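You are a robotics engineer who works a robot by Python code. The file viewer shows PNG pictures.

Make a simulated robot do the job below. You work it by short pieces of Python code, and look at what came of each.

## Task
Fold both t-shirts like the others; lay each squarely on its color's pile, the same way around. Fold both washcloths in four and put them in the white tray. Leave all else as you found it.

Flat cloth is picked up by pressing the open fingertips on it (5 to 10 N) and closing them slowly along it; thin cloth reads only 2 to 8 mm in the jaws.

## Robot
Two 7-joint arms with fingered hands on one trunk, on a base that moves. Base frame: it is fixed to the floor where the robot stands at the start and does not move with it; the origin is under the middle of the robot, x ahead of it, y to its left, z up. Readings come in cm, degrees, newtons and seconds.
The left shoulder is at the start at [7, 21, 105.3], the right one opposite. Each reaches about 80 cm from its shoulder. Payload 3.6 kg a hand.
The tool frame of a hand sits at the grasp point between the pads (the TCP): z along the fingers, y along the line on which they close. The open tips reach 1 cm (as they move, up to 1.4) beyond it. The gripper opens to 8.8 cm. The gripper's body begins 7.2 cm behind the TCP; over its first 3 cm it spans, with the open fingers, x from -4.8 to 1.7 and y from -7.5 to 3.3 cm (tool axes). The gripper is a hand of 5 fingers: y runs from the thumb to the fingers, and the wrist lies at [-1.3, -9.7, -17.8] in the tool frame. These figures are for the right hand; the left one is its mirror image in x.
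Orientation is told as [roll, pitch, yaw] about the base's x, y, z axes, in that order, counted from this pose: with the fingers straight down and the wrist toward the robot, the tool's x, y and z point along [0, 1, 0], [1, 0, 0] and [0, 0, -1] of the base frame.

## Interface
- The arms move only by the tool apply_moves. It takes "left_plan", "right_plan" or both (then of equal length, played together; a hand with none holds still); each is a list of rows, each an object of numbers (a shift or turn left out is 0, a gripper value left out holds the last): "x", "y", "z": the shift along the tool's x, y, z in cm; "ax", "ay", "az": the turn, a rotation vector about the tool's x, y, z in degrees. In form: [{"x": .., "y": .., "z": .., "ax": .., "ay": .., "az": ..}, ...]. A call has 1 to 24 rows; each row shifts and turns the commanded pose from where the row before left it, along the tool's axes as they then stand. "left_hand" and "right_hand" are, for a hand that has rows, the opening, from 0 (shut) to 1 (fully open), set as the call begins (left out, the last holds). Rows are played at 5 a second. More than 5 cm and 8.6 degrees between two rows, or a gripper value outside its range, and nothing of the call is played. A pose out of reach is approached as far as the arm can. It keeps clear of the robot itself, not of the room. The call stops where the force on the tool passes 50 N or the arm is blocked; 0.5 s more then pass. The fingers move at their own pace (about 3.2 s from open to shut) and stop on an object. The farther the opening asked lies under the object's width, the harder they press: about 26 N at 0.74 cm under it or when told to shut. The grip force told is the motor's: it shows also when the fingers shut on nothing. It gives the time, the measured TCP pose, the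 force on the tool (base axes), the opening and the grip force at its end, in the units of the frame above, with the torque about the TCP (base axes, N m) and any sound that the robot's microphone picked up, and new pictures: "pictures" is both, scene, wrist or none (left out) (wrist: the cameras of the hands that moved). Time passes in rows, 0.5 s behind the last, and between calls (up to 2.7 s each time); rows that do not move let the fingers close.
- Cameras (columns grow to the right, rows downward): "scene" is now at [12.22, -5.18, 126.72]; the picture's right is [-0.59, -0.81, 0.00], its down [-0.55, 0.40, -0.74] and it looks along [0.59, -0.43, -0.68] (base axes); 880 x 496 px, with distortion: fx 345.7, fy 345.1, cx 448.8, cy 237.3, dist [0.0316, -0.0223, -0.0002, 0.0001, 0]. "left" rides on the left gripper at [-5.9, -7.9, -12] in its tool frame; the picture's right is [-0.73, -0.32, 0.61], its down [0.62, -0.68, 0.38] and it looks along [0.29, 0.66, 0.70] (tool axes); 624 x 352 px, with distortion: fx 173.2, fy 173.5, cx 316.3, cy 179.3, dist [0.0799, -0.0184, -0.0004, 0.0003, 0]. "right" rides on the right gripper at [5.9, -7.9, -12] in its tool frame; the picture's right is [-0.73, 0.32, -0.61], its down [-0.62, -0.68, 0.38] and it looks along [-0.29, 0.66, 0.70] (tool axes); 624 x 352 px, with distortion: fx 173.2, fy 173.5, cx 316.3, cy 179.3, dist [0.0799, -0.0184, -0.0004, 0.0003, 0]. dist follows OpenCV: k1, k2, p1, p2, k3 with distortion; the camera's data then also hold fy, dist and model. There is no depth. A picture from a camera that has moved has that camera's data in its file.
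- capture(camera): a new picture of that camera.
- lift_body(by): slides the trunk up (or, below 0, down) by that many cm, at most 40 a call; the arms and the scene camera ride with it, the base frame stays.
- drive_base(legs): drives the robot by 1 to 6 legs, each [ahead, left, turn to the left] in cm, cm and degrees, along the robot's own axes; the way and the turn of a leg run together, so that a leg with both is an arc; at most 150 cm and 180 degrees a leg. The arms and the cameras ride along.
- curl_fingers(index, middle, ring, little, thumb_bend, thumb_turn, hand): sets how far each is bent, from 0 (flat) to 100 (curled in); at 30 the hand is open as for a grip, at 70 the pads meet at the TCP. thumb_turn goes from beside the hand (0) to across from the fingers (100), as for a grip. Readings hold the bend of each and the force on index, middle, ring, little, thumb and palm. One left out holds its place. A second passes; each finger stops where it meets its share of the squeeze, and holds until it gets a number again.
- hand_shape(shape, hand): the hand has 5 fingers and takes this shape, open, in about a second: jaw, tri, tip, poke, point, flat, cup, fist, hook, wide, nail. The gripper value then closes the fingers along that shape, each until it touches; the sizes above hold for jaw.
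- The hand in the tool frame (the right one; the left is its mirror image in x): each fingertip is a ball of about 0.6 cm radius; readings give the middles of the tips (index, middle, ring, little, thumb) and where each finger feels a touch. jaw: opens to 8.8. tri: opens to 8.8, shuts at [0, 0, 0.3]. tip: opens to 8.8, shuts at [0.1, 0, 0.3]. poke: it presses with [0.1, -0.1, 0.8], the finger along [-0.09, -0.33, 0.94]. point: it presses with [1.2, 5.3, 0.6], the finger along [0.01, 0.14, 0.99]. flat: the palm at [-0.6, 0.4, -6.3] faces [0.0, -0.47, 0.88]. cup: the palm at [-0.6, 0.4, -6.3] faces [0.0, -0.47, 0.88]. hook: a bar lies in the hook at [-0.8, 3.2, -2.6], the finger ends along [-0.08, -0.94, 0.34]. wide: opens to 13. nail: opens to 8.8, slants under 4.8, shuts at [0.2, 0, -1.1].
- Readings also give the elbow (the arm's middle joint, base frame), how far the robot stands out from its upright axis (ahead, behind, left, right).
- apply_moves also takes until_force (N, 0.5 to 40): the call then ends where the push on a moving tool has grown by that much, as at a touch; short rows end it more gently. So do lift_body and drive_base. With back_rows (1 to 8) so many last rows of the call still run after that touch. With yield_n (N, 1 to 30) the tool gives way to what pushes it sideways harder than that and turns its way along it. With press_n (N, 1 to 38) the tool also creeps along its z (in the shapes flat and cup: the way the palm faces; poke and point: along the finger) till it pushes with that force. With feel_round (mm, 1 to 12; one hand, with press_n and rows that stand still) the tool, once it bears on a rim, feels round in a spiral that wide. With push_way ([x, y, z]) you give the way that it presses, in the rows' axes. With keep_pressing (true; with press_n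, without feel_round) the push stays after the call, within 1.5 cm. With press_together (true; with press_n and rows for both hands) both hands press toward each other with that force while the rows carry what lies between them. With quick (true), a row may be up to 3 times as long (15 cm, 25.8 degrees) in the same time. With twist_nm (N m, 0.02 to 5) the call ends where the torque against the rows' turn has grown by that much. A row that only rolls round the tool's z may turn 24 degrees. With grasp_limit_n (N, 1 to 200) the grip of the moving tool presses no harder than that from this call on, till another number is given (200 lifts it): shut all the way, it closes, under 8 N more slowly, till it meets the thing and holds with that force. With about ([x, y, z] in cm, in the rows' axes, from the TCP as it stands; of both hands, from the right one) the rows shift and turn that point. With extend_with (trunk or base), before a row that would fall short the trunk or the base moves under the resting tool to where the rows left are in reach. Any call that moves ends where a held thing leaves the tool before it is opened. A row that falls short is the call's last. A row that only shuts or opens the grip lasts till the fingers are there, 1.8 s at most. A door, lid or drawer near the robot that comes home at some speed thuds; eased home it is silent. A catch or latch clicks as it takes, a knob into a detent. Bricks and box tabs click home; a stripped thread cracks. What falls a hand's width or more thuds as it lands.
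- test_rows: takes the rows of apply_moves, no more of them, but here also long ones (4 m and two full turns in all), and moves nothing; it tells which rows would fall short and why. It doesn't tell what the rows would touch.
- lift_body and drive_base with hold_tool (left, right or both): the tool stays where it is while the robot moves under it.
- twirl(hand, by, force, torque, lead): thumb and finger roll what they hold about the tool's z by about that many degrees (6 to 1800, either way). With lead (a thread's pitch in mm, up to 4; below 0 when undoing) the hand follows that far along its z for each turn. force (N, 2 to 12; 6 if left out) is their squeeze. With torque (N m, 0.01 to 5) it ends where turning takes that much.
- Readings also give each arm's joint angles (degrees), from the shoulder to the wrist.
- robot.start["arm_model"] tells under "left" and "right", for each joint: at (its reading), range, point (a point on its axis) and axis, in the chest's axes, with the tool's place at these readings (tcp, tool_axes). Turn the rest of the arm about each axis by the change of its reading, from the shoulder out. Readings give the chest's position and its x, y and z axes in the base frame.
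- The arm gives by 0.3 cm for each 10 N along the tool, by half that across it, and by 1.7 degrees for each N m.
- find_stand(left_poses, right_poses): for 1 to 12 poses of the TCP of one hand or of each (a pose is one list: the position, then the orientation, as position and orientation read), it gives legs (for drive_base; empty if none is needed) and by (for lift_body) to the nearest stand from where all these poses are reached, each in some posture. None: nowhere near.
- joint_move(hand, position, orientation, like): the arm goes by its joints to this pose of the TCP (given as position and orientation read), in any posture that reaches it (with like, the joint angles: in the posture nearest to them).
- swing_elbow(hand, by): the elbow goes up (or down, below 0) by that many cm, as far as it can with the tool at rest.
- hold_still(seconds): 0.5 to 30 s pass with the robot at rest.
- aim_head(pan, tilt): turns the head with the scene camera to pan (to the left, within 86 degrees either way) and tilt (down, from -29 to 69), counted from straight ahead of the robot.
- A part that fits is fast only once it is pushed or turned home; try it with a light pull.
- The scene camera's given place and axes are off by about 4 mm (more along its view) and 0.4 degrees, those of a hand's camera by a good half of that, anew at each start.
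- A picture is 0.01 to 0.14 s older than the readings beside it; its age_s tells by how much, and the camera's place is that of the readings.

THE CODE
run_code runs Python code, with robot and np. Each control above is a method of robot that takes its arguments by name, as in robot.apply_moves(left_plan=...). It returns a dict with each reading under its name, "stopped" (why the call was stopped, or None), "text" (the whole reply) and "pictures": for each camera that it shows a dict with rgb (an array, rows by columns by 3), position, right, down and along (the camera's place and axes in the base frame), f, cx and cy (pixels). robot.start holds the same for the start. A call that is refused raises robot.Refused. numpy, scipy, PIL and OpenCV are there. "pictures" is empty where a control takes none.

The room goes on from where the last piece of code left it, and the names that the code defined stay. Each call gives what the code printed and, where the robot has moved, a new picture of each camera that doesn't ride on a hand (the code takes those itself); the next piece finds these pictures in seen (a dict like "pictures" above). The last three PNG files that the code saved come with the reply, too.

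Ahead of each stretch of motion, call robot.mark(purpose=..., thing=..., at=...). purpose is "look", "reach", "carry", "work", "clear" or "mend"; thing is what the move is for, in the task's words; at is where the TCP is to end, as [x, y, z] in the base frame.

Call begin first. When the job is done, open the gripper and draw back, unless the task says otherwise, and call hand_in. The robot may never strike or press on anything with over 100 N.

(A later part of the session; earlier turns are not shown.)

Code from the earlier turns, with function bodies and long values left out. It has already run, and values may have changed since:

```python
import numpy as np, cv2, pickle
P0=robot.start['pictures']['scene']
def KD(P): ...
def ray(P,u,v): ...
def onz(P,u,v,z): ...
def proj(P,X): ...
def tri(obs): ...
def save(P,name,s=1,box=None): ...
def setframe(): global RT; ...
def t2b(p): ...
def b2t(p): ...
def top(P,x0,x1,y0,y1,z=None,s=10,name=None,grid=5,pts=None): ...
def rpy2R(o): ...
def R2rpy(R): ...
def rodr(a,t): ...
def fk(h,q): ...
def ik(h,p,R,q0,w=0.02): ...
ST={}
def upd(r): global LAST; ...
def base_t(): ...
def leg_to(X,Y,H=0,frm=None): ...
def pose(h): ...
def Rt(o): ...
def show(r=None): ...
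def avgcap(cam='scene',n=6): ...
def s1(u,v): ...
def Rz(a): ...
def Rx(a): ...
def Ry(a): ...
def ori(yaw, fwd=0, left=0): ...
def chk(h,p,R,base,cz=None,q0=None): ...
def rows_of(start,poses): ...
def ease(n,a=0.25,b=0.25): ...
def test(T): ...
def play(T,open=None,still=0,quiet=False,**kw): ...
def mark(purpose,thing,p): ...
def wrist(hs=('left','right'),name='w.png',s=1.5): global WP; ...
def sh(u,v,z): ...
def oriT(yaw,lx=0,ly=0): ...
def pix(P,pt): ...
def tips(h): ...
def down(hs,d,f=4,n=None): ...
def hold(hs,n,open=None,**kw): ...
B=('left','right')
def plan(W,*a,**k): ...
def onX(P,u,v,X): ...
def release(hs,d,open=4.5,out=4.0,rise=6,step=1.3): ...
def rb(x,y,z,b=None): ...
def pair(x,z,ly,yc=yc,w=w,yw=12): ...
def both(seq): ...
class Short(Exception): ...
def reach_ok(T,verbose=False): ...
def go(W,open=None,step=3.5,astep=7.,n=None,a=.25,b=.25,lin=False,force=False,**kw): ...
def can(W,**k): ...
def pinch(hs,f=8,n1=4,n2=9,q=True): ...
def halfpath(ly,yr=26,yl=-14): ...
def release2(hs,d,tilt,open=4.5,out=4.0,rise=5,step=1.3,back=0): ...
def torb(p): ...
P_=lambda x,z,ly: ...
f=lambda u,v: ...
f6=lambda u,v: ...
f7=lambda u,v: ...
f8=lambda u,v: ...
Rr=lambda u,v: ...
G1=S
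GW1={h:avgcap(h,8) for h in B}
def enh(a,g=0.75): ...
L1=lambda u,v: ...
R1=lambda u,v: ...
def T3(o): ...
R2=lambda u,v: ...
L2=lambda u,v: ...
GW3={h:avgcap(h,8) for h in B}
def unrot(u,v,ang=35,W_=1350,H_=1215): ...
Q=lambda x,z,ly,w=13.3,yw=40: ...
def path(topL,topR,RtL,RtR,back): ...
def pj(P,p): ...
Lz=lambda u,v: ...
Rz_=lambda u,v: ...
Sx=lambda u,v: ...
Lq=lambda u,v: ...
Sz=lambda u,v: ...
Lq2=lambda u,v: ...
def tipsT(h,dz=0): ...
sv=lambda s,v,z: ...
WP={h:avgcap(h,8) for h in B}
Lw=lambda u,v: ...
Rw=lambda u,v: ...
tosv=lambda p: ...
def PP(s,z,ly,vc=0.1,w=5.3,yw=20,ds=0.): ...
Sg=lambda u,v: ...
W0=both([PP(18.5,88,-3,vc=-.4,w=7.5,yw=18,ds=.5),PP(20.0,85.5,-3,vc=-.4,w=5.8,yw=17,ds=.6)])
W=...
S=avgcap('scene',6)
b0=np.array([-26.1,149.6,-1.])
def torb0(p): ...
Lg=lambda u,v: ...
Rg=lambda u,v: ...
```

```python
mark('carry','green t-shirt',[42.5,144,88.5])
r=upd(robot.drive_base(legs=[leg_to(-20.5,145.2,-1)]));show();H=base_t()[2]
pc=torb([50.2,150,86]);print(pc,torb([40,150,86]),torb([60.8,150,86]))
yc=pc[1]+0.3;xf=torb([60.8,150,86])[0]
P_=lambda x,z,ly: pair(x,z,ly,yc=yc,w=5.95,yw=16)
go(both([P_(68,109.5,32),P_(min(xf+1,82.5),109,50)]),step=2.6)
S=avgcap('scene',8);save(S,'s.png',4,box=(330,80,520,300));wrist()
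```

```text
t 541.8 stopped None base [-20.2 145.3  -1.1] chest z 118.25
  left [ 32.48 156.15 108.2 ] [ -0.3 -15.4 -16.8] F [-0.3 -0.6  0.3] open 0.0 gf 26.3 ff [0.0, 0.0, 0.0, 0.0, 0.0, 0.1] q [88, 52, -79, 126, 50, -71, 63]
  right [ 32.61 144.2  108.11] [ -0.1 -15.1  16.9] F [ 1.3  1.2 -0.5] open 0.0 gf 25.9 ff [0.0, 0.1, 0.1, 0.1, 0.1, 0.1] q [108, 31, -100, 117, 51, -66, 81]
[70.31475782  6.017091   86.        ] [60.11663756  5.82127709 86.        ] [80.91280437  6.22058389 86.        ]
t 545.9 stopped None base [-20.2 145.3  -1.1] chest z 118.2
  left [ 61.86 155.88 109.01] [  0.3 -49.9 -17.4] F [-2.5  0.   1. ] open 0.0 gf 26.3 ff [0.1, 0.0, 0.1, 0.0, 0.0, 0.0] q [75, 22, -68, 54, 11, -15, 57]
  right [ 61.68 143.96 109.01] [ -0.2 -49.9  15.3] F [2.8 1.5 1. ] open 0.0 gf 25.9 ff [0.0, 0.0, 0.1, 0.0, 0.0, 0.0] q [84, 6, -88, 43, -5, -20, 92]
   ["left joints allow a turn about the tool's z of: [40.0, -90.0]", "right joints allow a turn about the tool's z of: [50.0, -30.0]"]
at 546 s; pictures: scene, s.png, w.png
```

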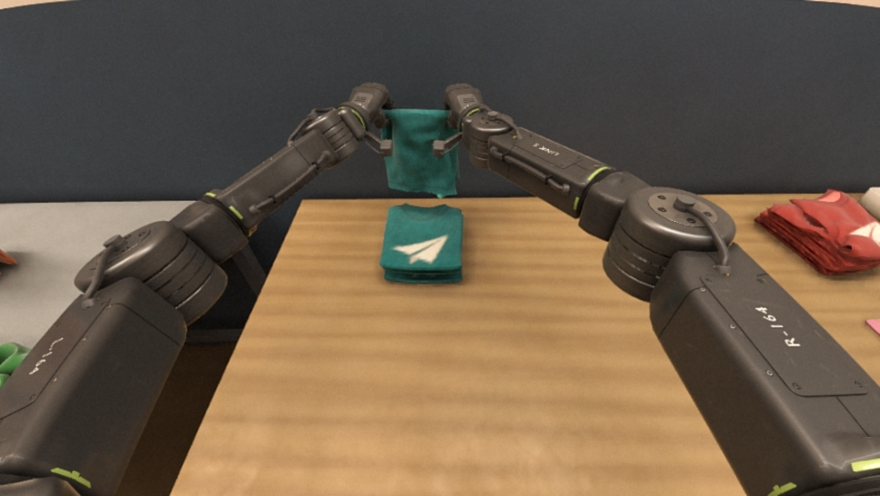

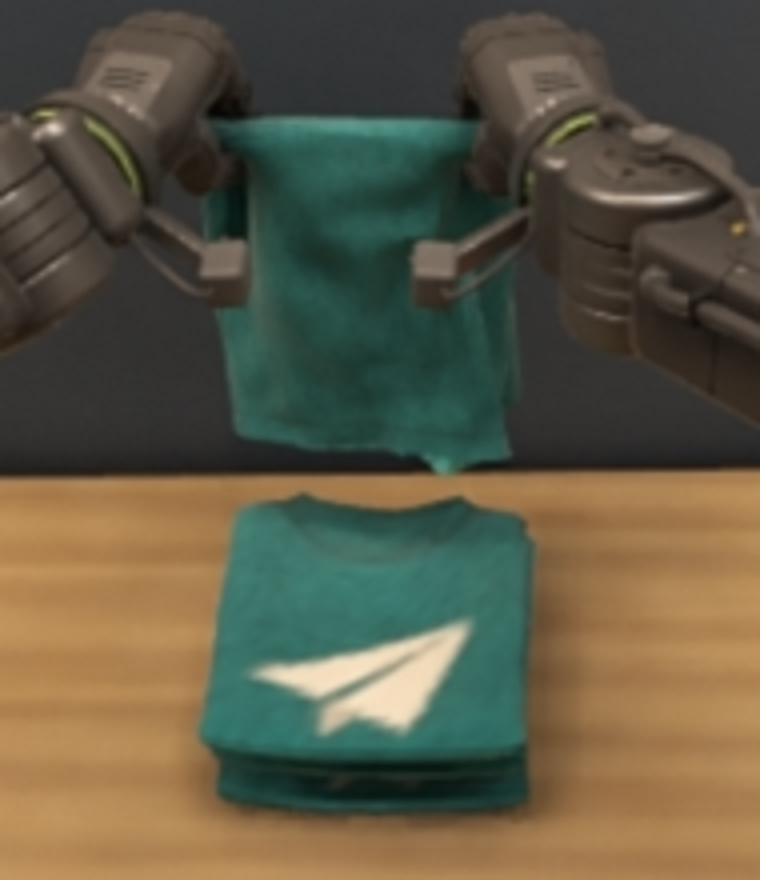

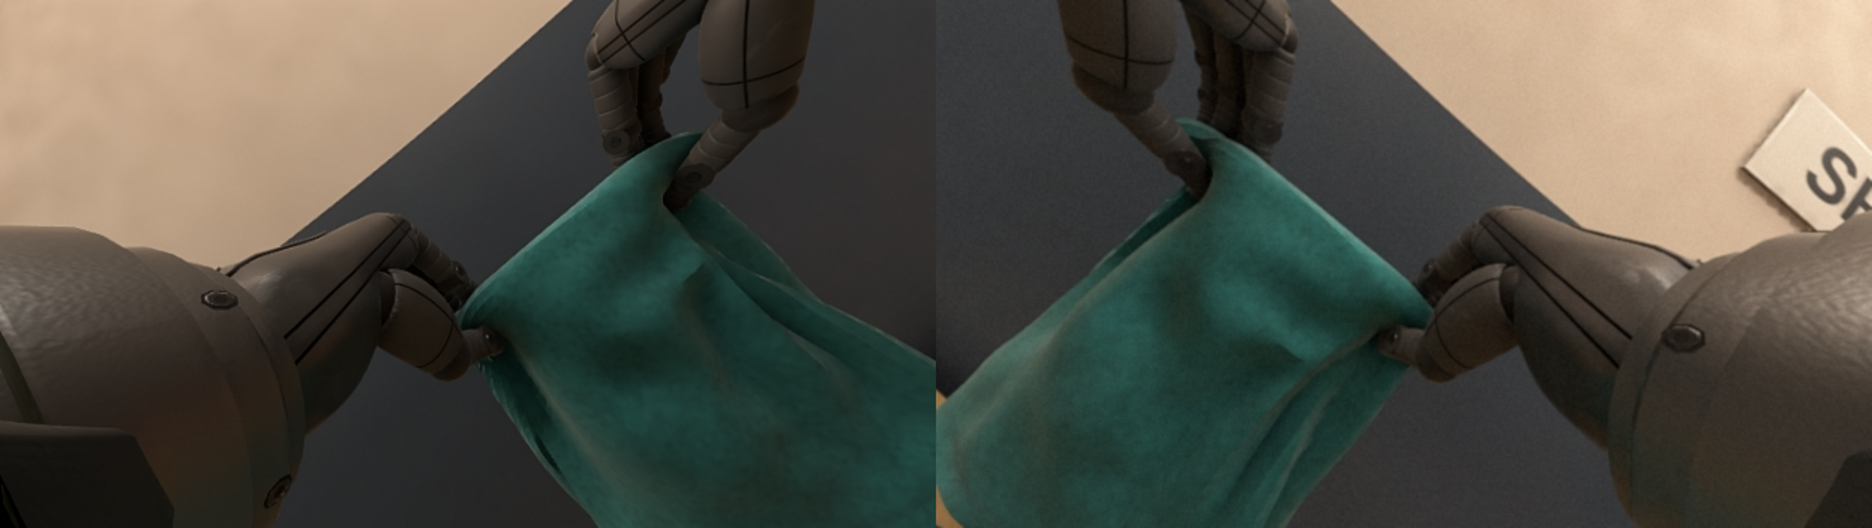

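```python
import inspect
print(base_t(),H,yc)
for h in B: print(h,pose(h)[0].round(1),torb(pose(h)[0]).round(1))
Pn=avgcap('scene',4)
save(Pn,'a.png',2)
W=both([P_(81.5,105.7,50),P_(78.8,102.2,50),P_(73.8,96.7,50),P_(68,91.2,48),P_(63.5,88.4,45)])
print(can(W,step=1.6))
```

```text
[-20.22633827 145.32957627  -1.1       ] -1.1000000000000014 6.317091004605957
left [ 61.9 155.9 109. ] [ 81.9  12.1 109. ]
right [ 61.7 144.  109. ] [ 81.9   0.2 109. ]
<lambda> (s, v, z)
22 rows: every row is in reach
True
at 547 s; pictures: scene, a.png
```

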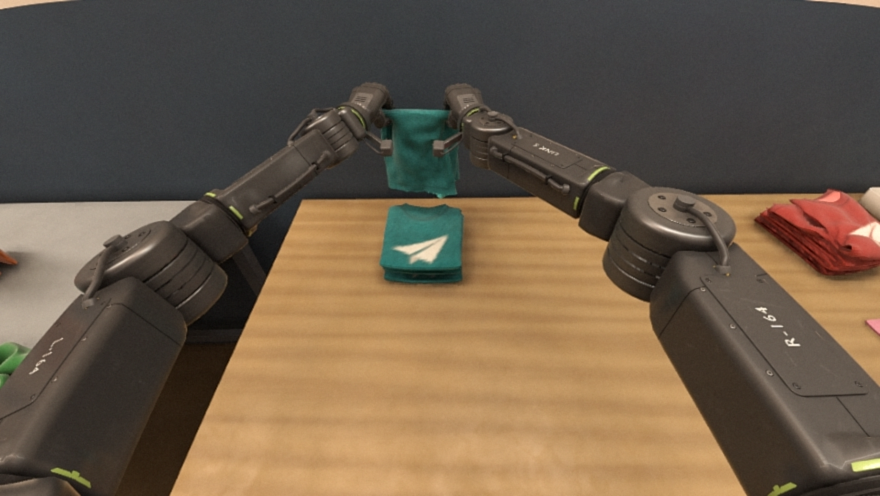

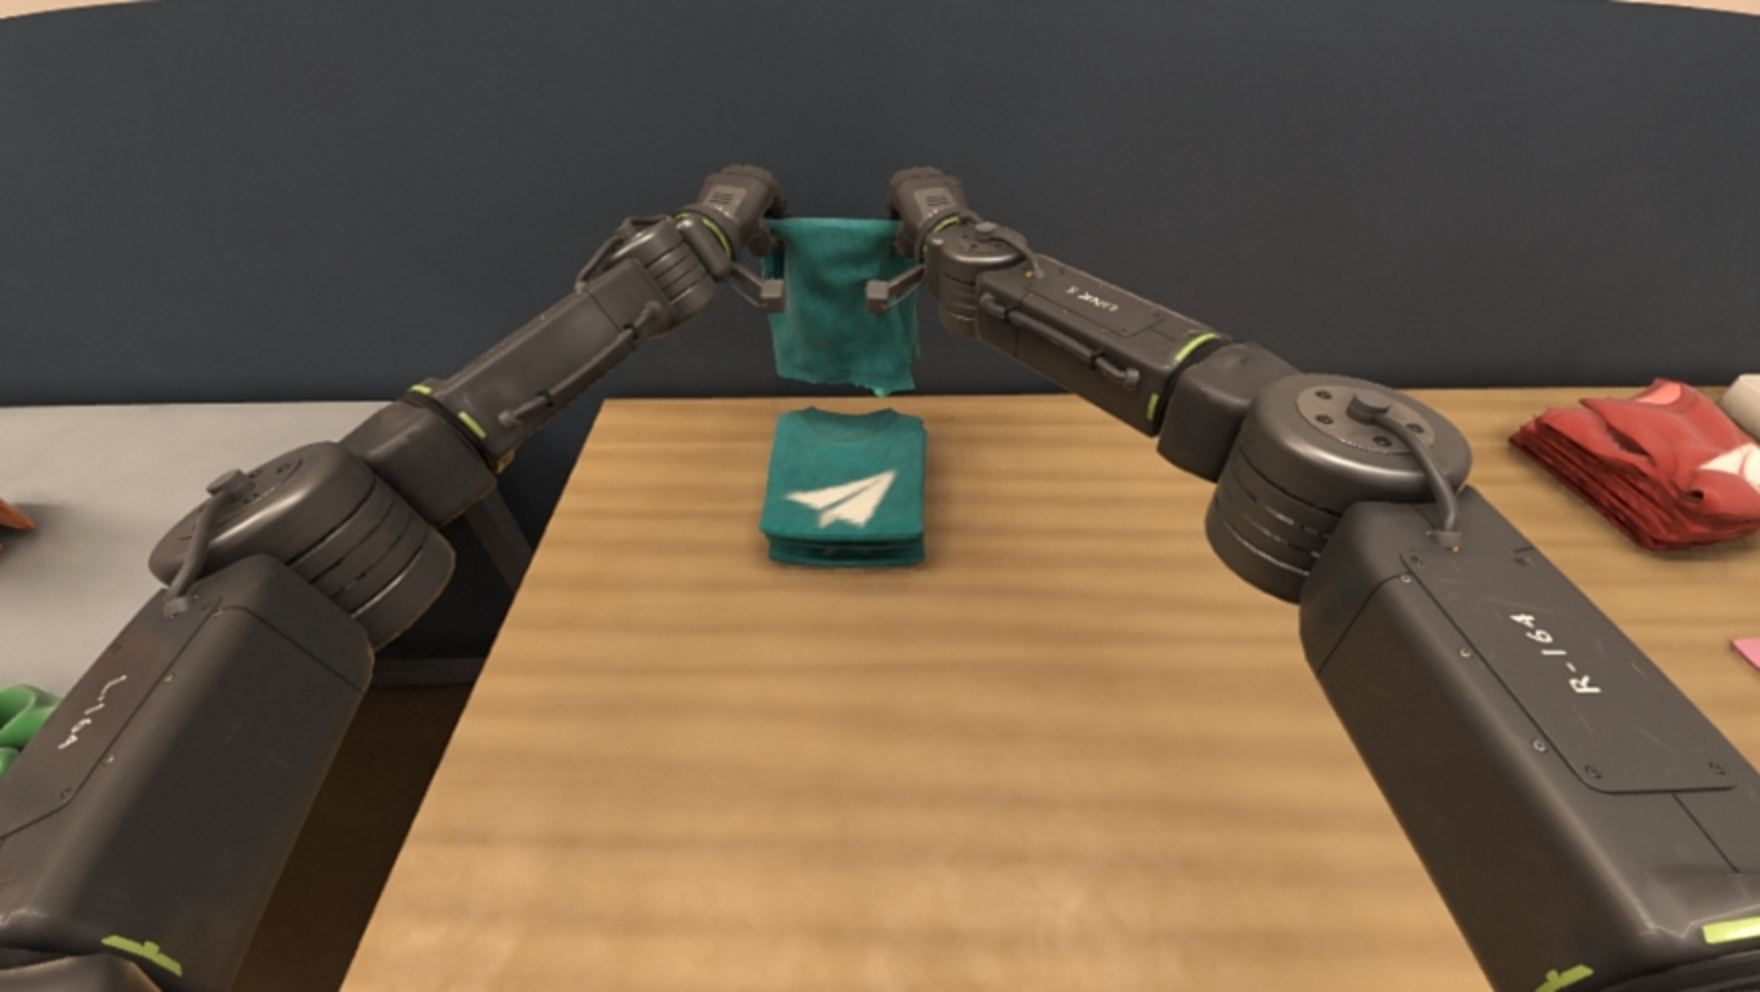

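```python
mark('carry','green t-shirt',rb(63.5,yc,88.4))
go(both([P_(81.5,105.7,50),P_(78.8,102.2,50),P_(73.8,96.7,50)]),step=1.6,b=.1)
Pa=avgcap('scene',4)
save(Pa,'a.png',5,box=(330,120,520,300))
wrist()
```

```text
t 550.9 stopped None base [-20.2 145.3  -1.1] chest z 118.25
  left [ 53.82 156.16  96.73] [ -0.4 -50.  -16.8] F [-1.9  0.4  1.5] open 0.0 gf 26.1 ff [0.0, 0.0, 0.0, 0.0, 0.1, 0.0] q [46, 26, -48, 76, -15, -19, 63]
  right [ 53.58 144.4   96.78] [  0.3 -50.2  14.5] F [3.1 0.9 1.4] open 0.0 gf 25.8 ff [0.1, 0.1, 0.0, 0.0, 0.0, 0.0] q [67, 17, -84, 68, -29, -36, 103]
   ["left joints allow a turn about the tool's z of: [140.0, -130.0]", "right joints allow a turn about the tool's z of: [120.0, -110.0]"]
at 551 s; pictures: scene, a.png, w.png
```

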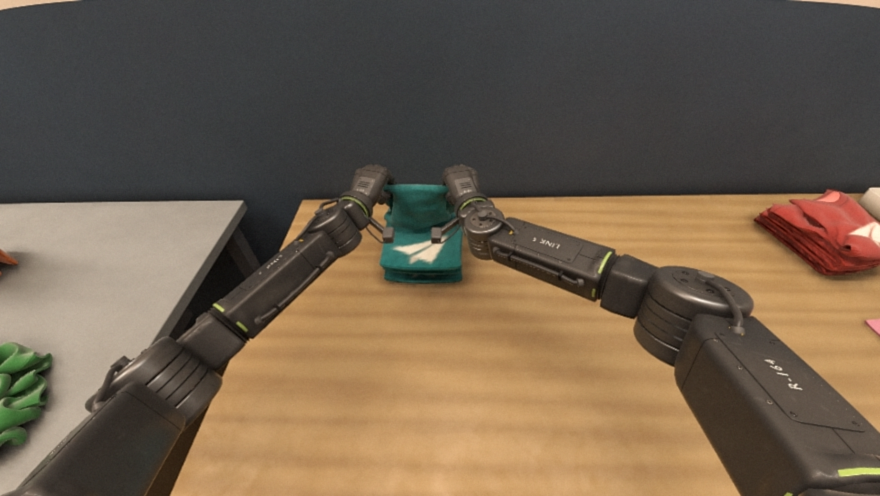

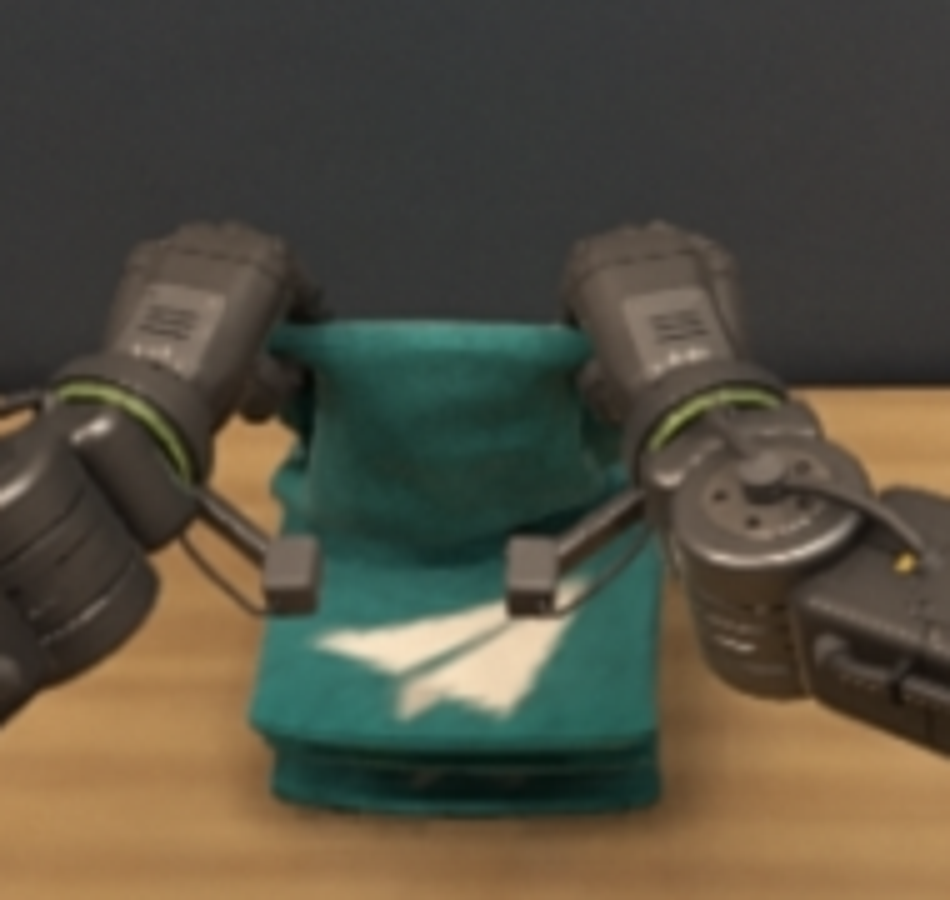

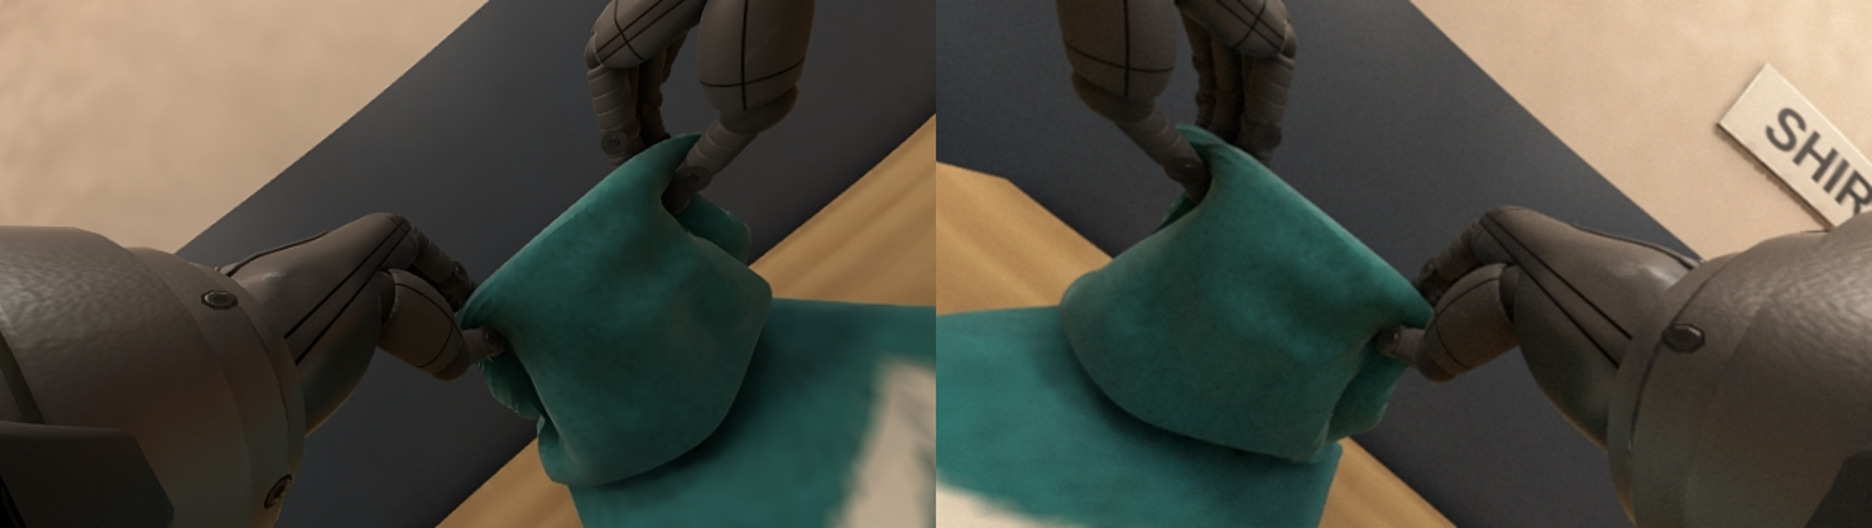

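```python
go(both([P_(68,91.2,48),P_(63.5,88.5,45)]),step=1.6,a=.1)
Pa=avgcap('scene',4)
save(Pa,'a.png',5,box=(330,150,520,310))
wrist()
```

```text
t 556.6 stopped None base [-20.2 145.3  -1.1] chest z 118.31
  left [ 43.48 156.35  88.55] [  0.4 -45.4 -17.2] F [-1.1  0.2  2.3] open 0.0 gf 26.0 ff [0.0, 0.1, 0.1, 0.0, 0.0, 0.1] q [26, 32, -43, 94, -25, -25, 66]
  right [ 43.23 144.41  88.51] [  0.  -44.9  15. ] F [4.7 1.3 3. ] open 0.0 gf 25.9 ff [0.0, 0.0, 0.1, 0.0, 0.0, 0.0] q [57, 25, -89, 88, -31, -50, 101]
   ["left joints allow a turn about the tool's z of: [300.0, -80.0]", "right joints allow a turn about the tool's z of: [80.0, -320.0]"]
at 557 s; pictures: scene, a.png, w.png
```

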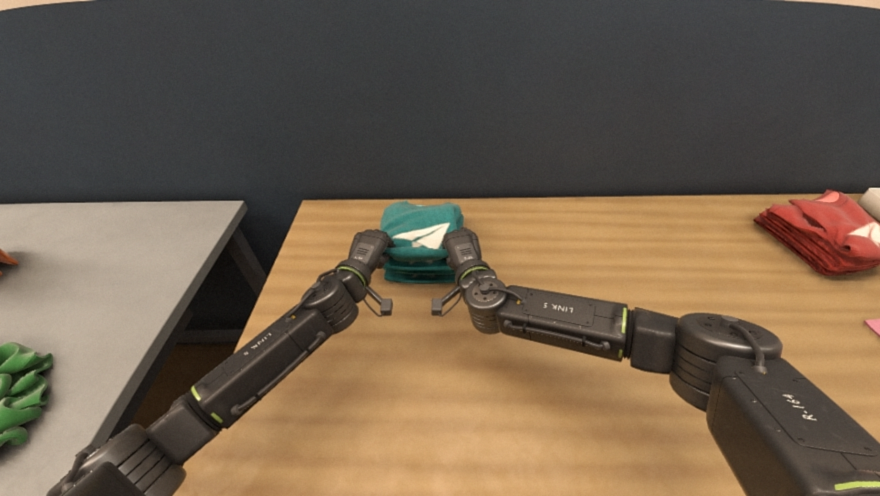

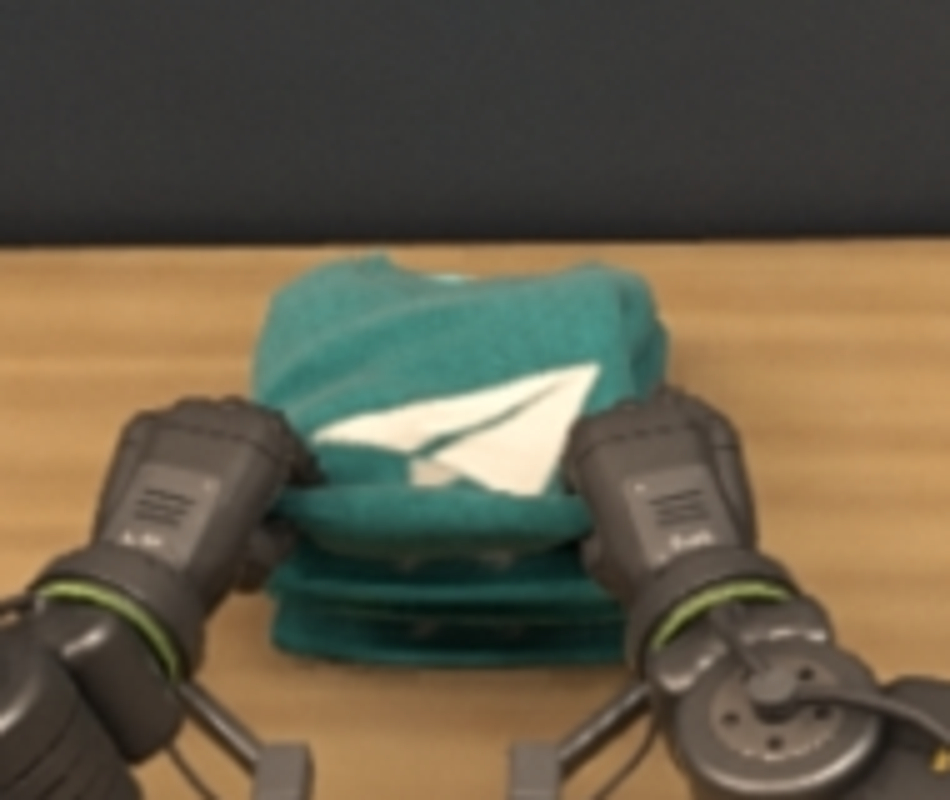

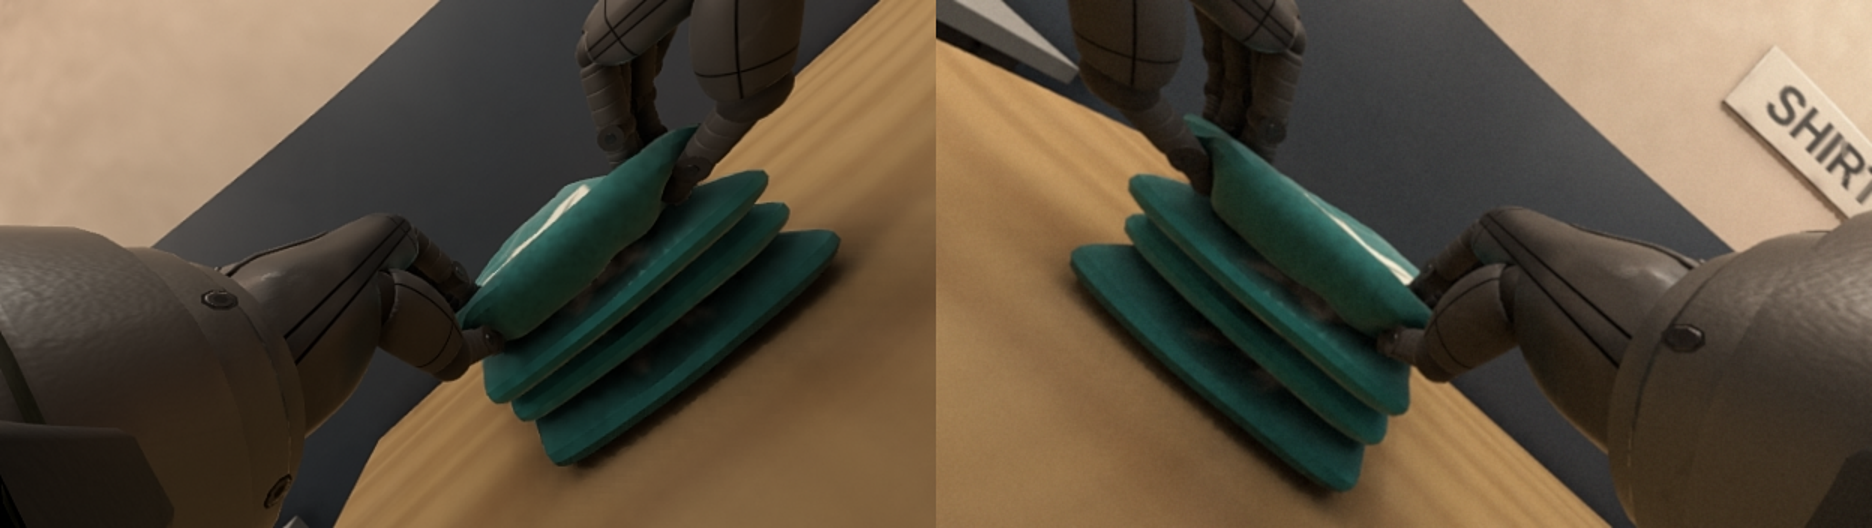

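```python
from PIL import Image
a=top(Pn,32,70,134,166,z=86,s=16,name='t1.png')
b=top(Pa,32,70,134,166,z=88,s=16,name='t2.png')
A=Image.open('t1.png');Bm=Image.open('t2.png')
I=Image.new('RGB',(A.width*2+10,A.height));I.paste(A,(0,0));I.paste(Bm,(A.width+10,0));I.save('t1.png')
import os; os.remove('t2.png')
for h in B: print(h,np.round(tipsT(h),1))
```

```text
left [[ 43.5 155.7  88.4]
 [ 44.1 157.2  88.3]
 [ 44.1 158.6  88.4]
 [ 44.2 159.9  89.8]
 [ 42.5 156.7  87.3]]
right [[ 43.3 144.9  88.2]
 [ 43.5 143.5  88.2]
 [ 43.8 142.2  88.5]
 [ 45.7 141.3  91.6]
 [ 42.2 144.3  87.2]]
at 557 s; pictures: t1.png
```

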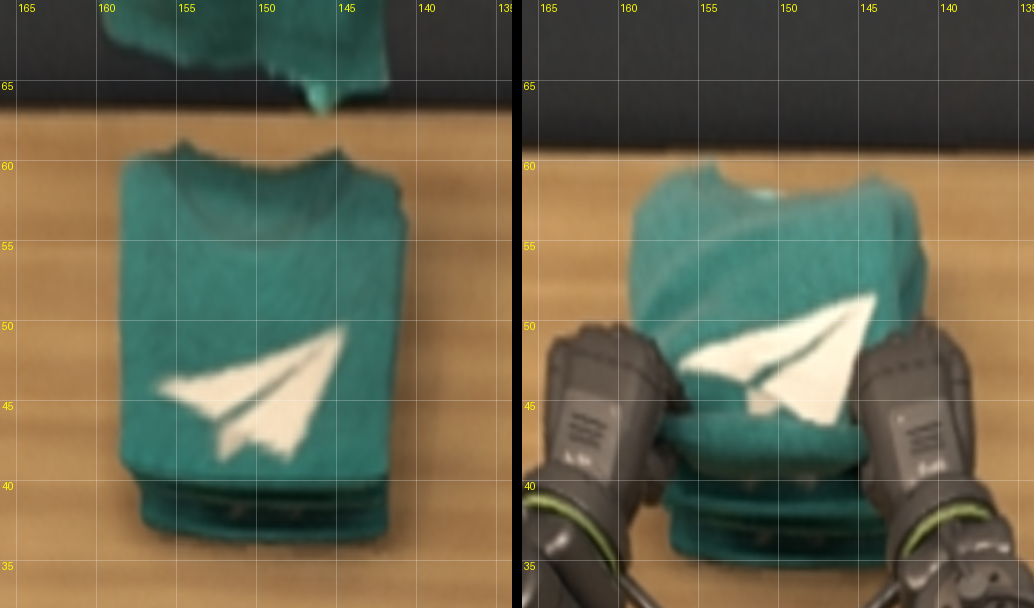

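```python
go(both([P_(62.4,88.5,48)]),step=.6,quiet=True)
x=62.4
mark('clear','green t-shirt',rb(x-11,yc,97))
go(both([P_(x-.2,88.7,48),P_(x-1.6,89.3,48),P_(x-4,90.3,48),pair(x-7,93,45,yc=yc,w=7,yw=16),pair(x-11,97,35,yc=yc,w=10,yw=16)]),open=3.2,step=1.3,a=.5,b=.15)
Pa=avgcap('scene',4)
save(Pa,'a.png',5,box=(330,150,520,310))
wrist()
```

```text
t 561.5 stopped None base [-20.2 145.3  -1.1] chest z 118.26
  left [ 31.47 160.56  97.  ] [  0.3 -35.1 -17. ] F [-1.9  0.2  0.8] open 3.37 gf 0.0 ff [0.0, 0.0, 0.0, 0.0, 0.1, 0.0] q [24, 56, -42, 132, 2, -51, 58]
  right [ 31.05 140.8   97.02] [  0.  -35.   14.9] F [2.7 1.  0.4] open 3.28 gf 0.1 ff [0.0, 0.0, 0.1, 0.0, 0.0, 0.0] q [62, 41, -86, 128, -6, -71, 82]
   ["left joints allow a turn about the tool's z of: [40.0, -40.0]", "right joints allow a turn about the tool's z of: [10.0, -90.0]"]
at 561 s; pictures: scene, a.png, w.png
```

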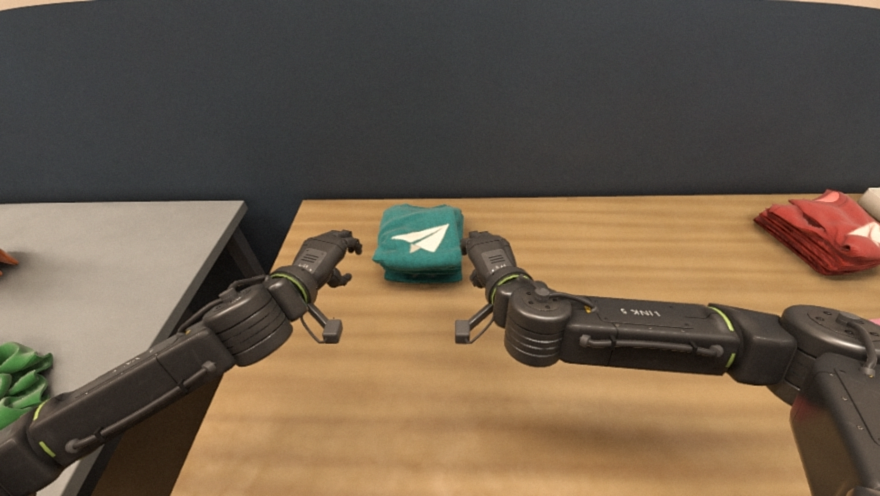

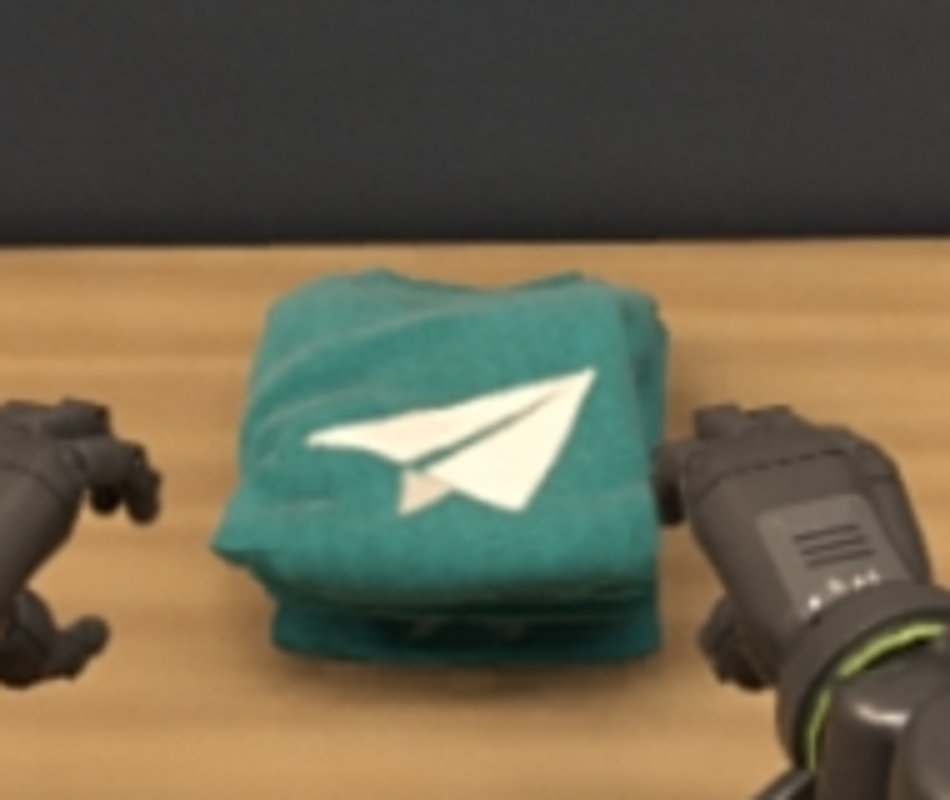

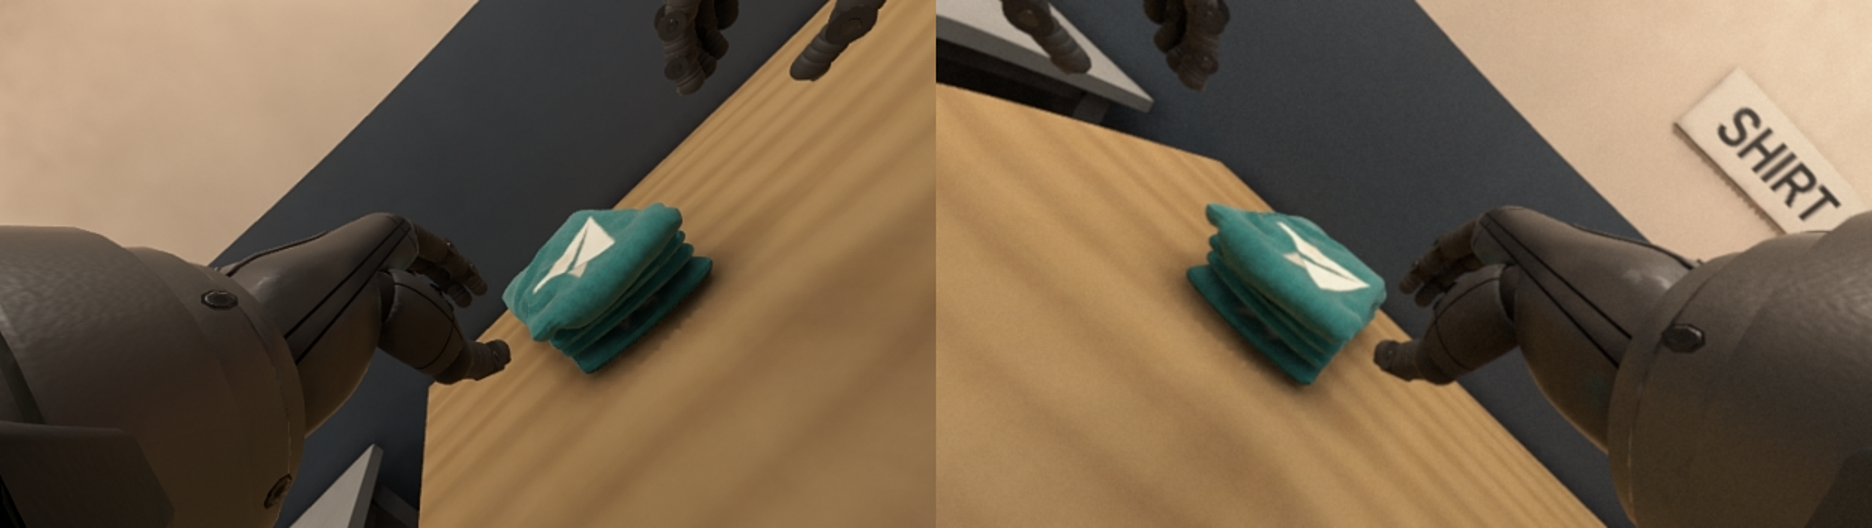

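```python
PL=avgcap('left',4);PR=avgcap('right',4)
save(PL,'l.png',6,box=(320,120,490,265))
save(PR,'r.png',6,box=(150,120,320,270))
top(Pa,32,70,134,166,z=88,s=20,name='t1.png')
```

```text
at 561 s; pictures: l.png, r.png, t1.png
```

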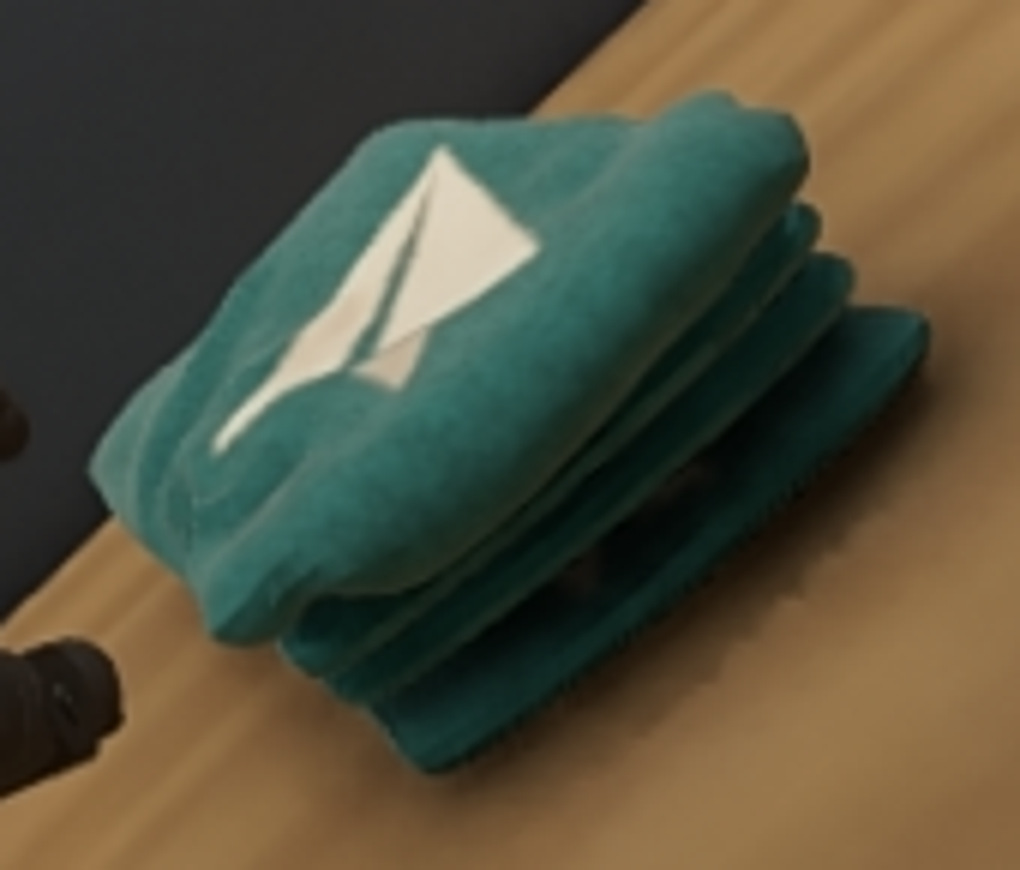

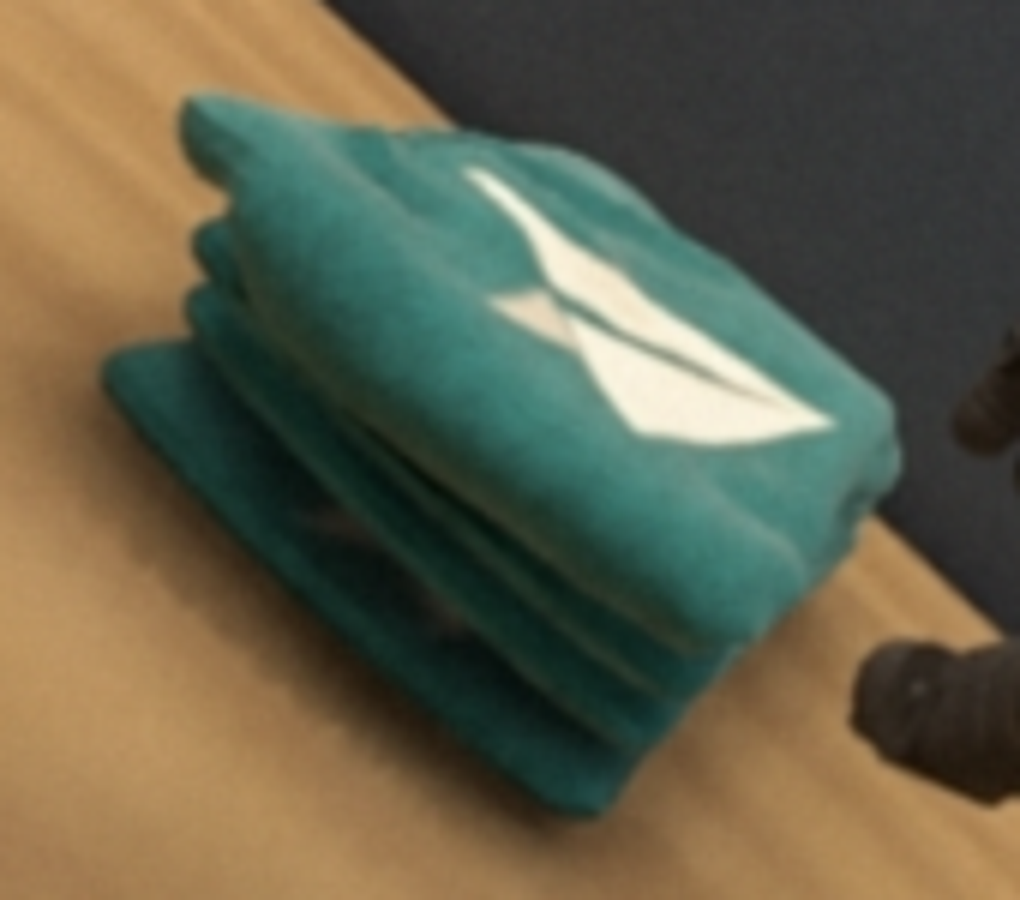

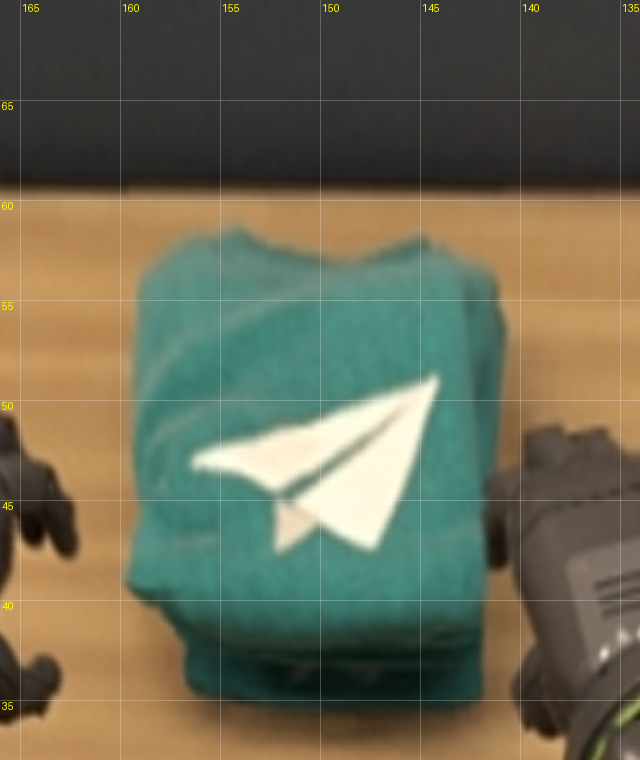

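```python
print({k:ST[k] for k in ST if 'elbow' in k or 'stands' in k or 'chest' in k})
mark('reach','pink washcloth',(28,47.5,82))
print(leg_to(-33.5,47.8,2))
upd(robot.drive_base(legs=[leg_to(-33.5,47.8,2)]))
H=base_t()[2]
show()
Q0=avgcap('scene',4)
save(Q0,'a.png',2)
```

```text
{'left_elbow': [136.1, 149.9, 102.0], 'right_elbow': [109.7, 69.0, 106.8], 'stands out': [55.0, 27.0, 53.0, 45.0], 'chest position': [101.12, 116.74, 118.26], 'chest axes': [[0.8938, -0.4485, -0.0023], [0.4485, 0.8938, -0.0004], [0.0023, -0.0006, 1.0]]}
[-14.040952529742938, -97.43420220292866, 3.100000000000001]
t 566.7 stopped None base [-34.2  47.2   0.9] chest z 118.26
  left [16.94 63.97 96.96] [  0.3 -35.1 -15. ] F [-1.8 -0.2  0.7] open 3.37 gf 0.0 ff [0.0, 0.1, 0.0, 0.1, 0.0, 0.0] q [24, 56, -42, 132, 2, -51, 58]
  right [17.25 44.17 97.03] [ -0.1 -35.   16.9] F [2.4 0.4 0.4] open 3.28 gf 0.1 ff [0.1, 0.0, 0.1, 0.0, 0.0, 0.0] q [62, 41, -86, 128, -6, -71, 82]
at 567 s; pictures: scene, a.png
```

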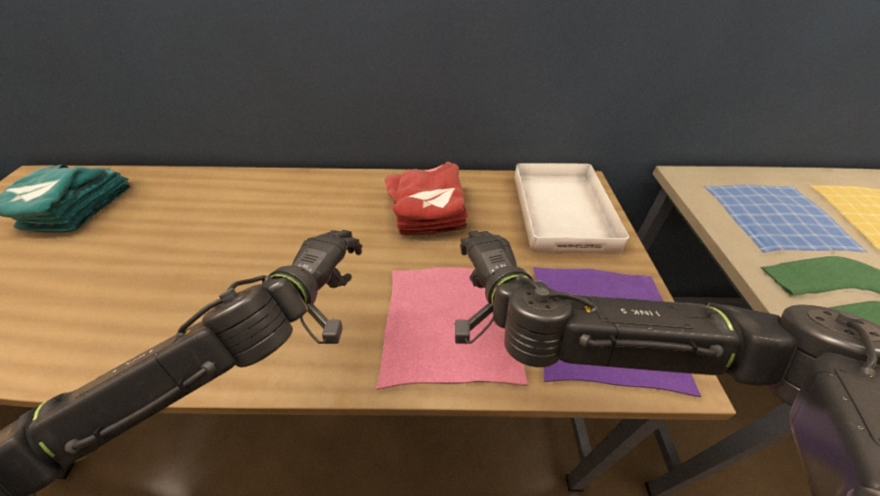

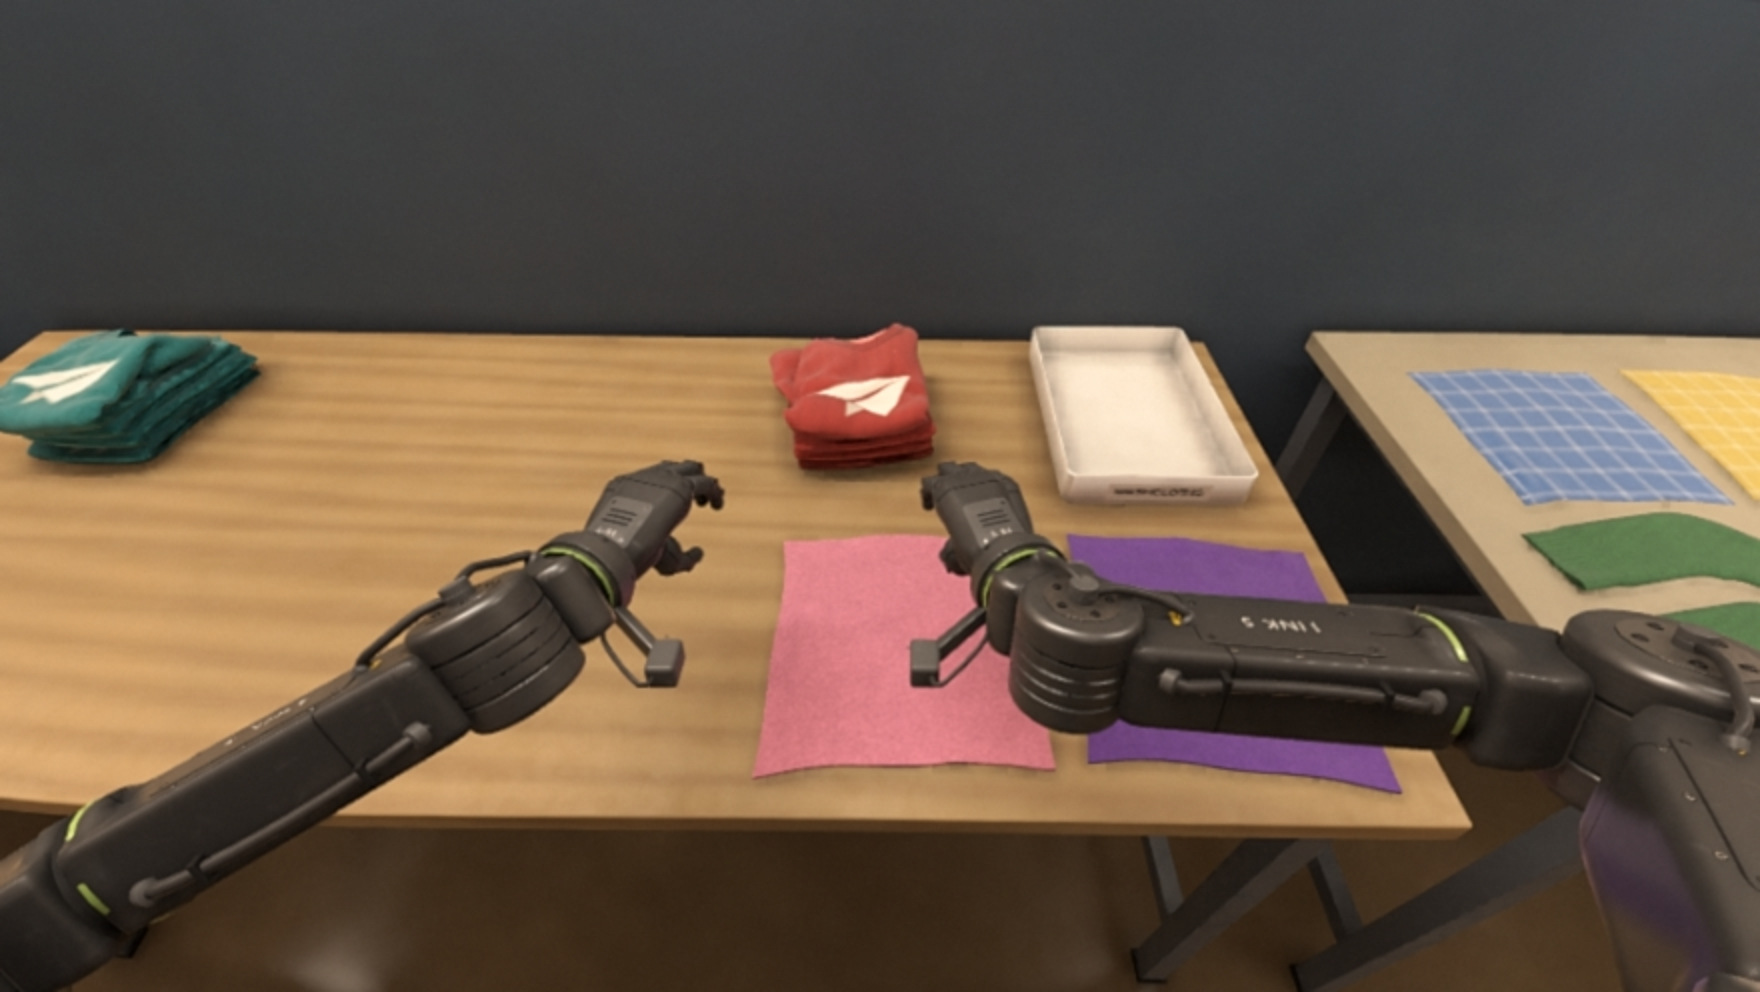

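```python
top(Q0,-3,40,-3,68,z=80.3,s=16,name='t1.png')
top(P0,-3,40,-3,68,z=80.3,s=16,name='t2.png')
save(Q0,'a.png',6,box=(370,150,640,265))
```

```text
at 567 s; pictures: t1.png, t2.png, a.png
```

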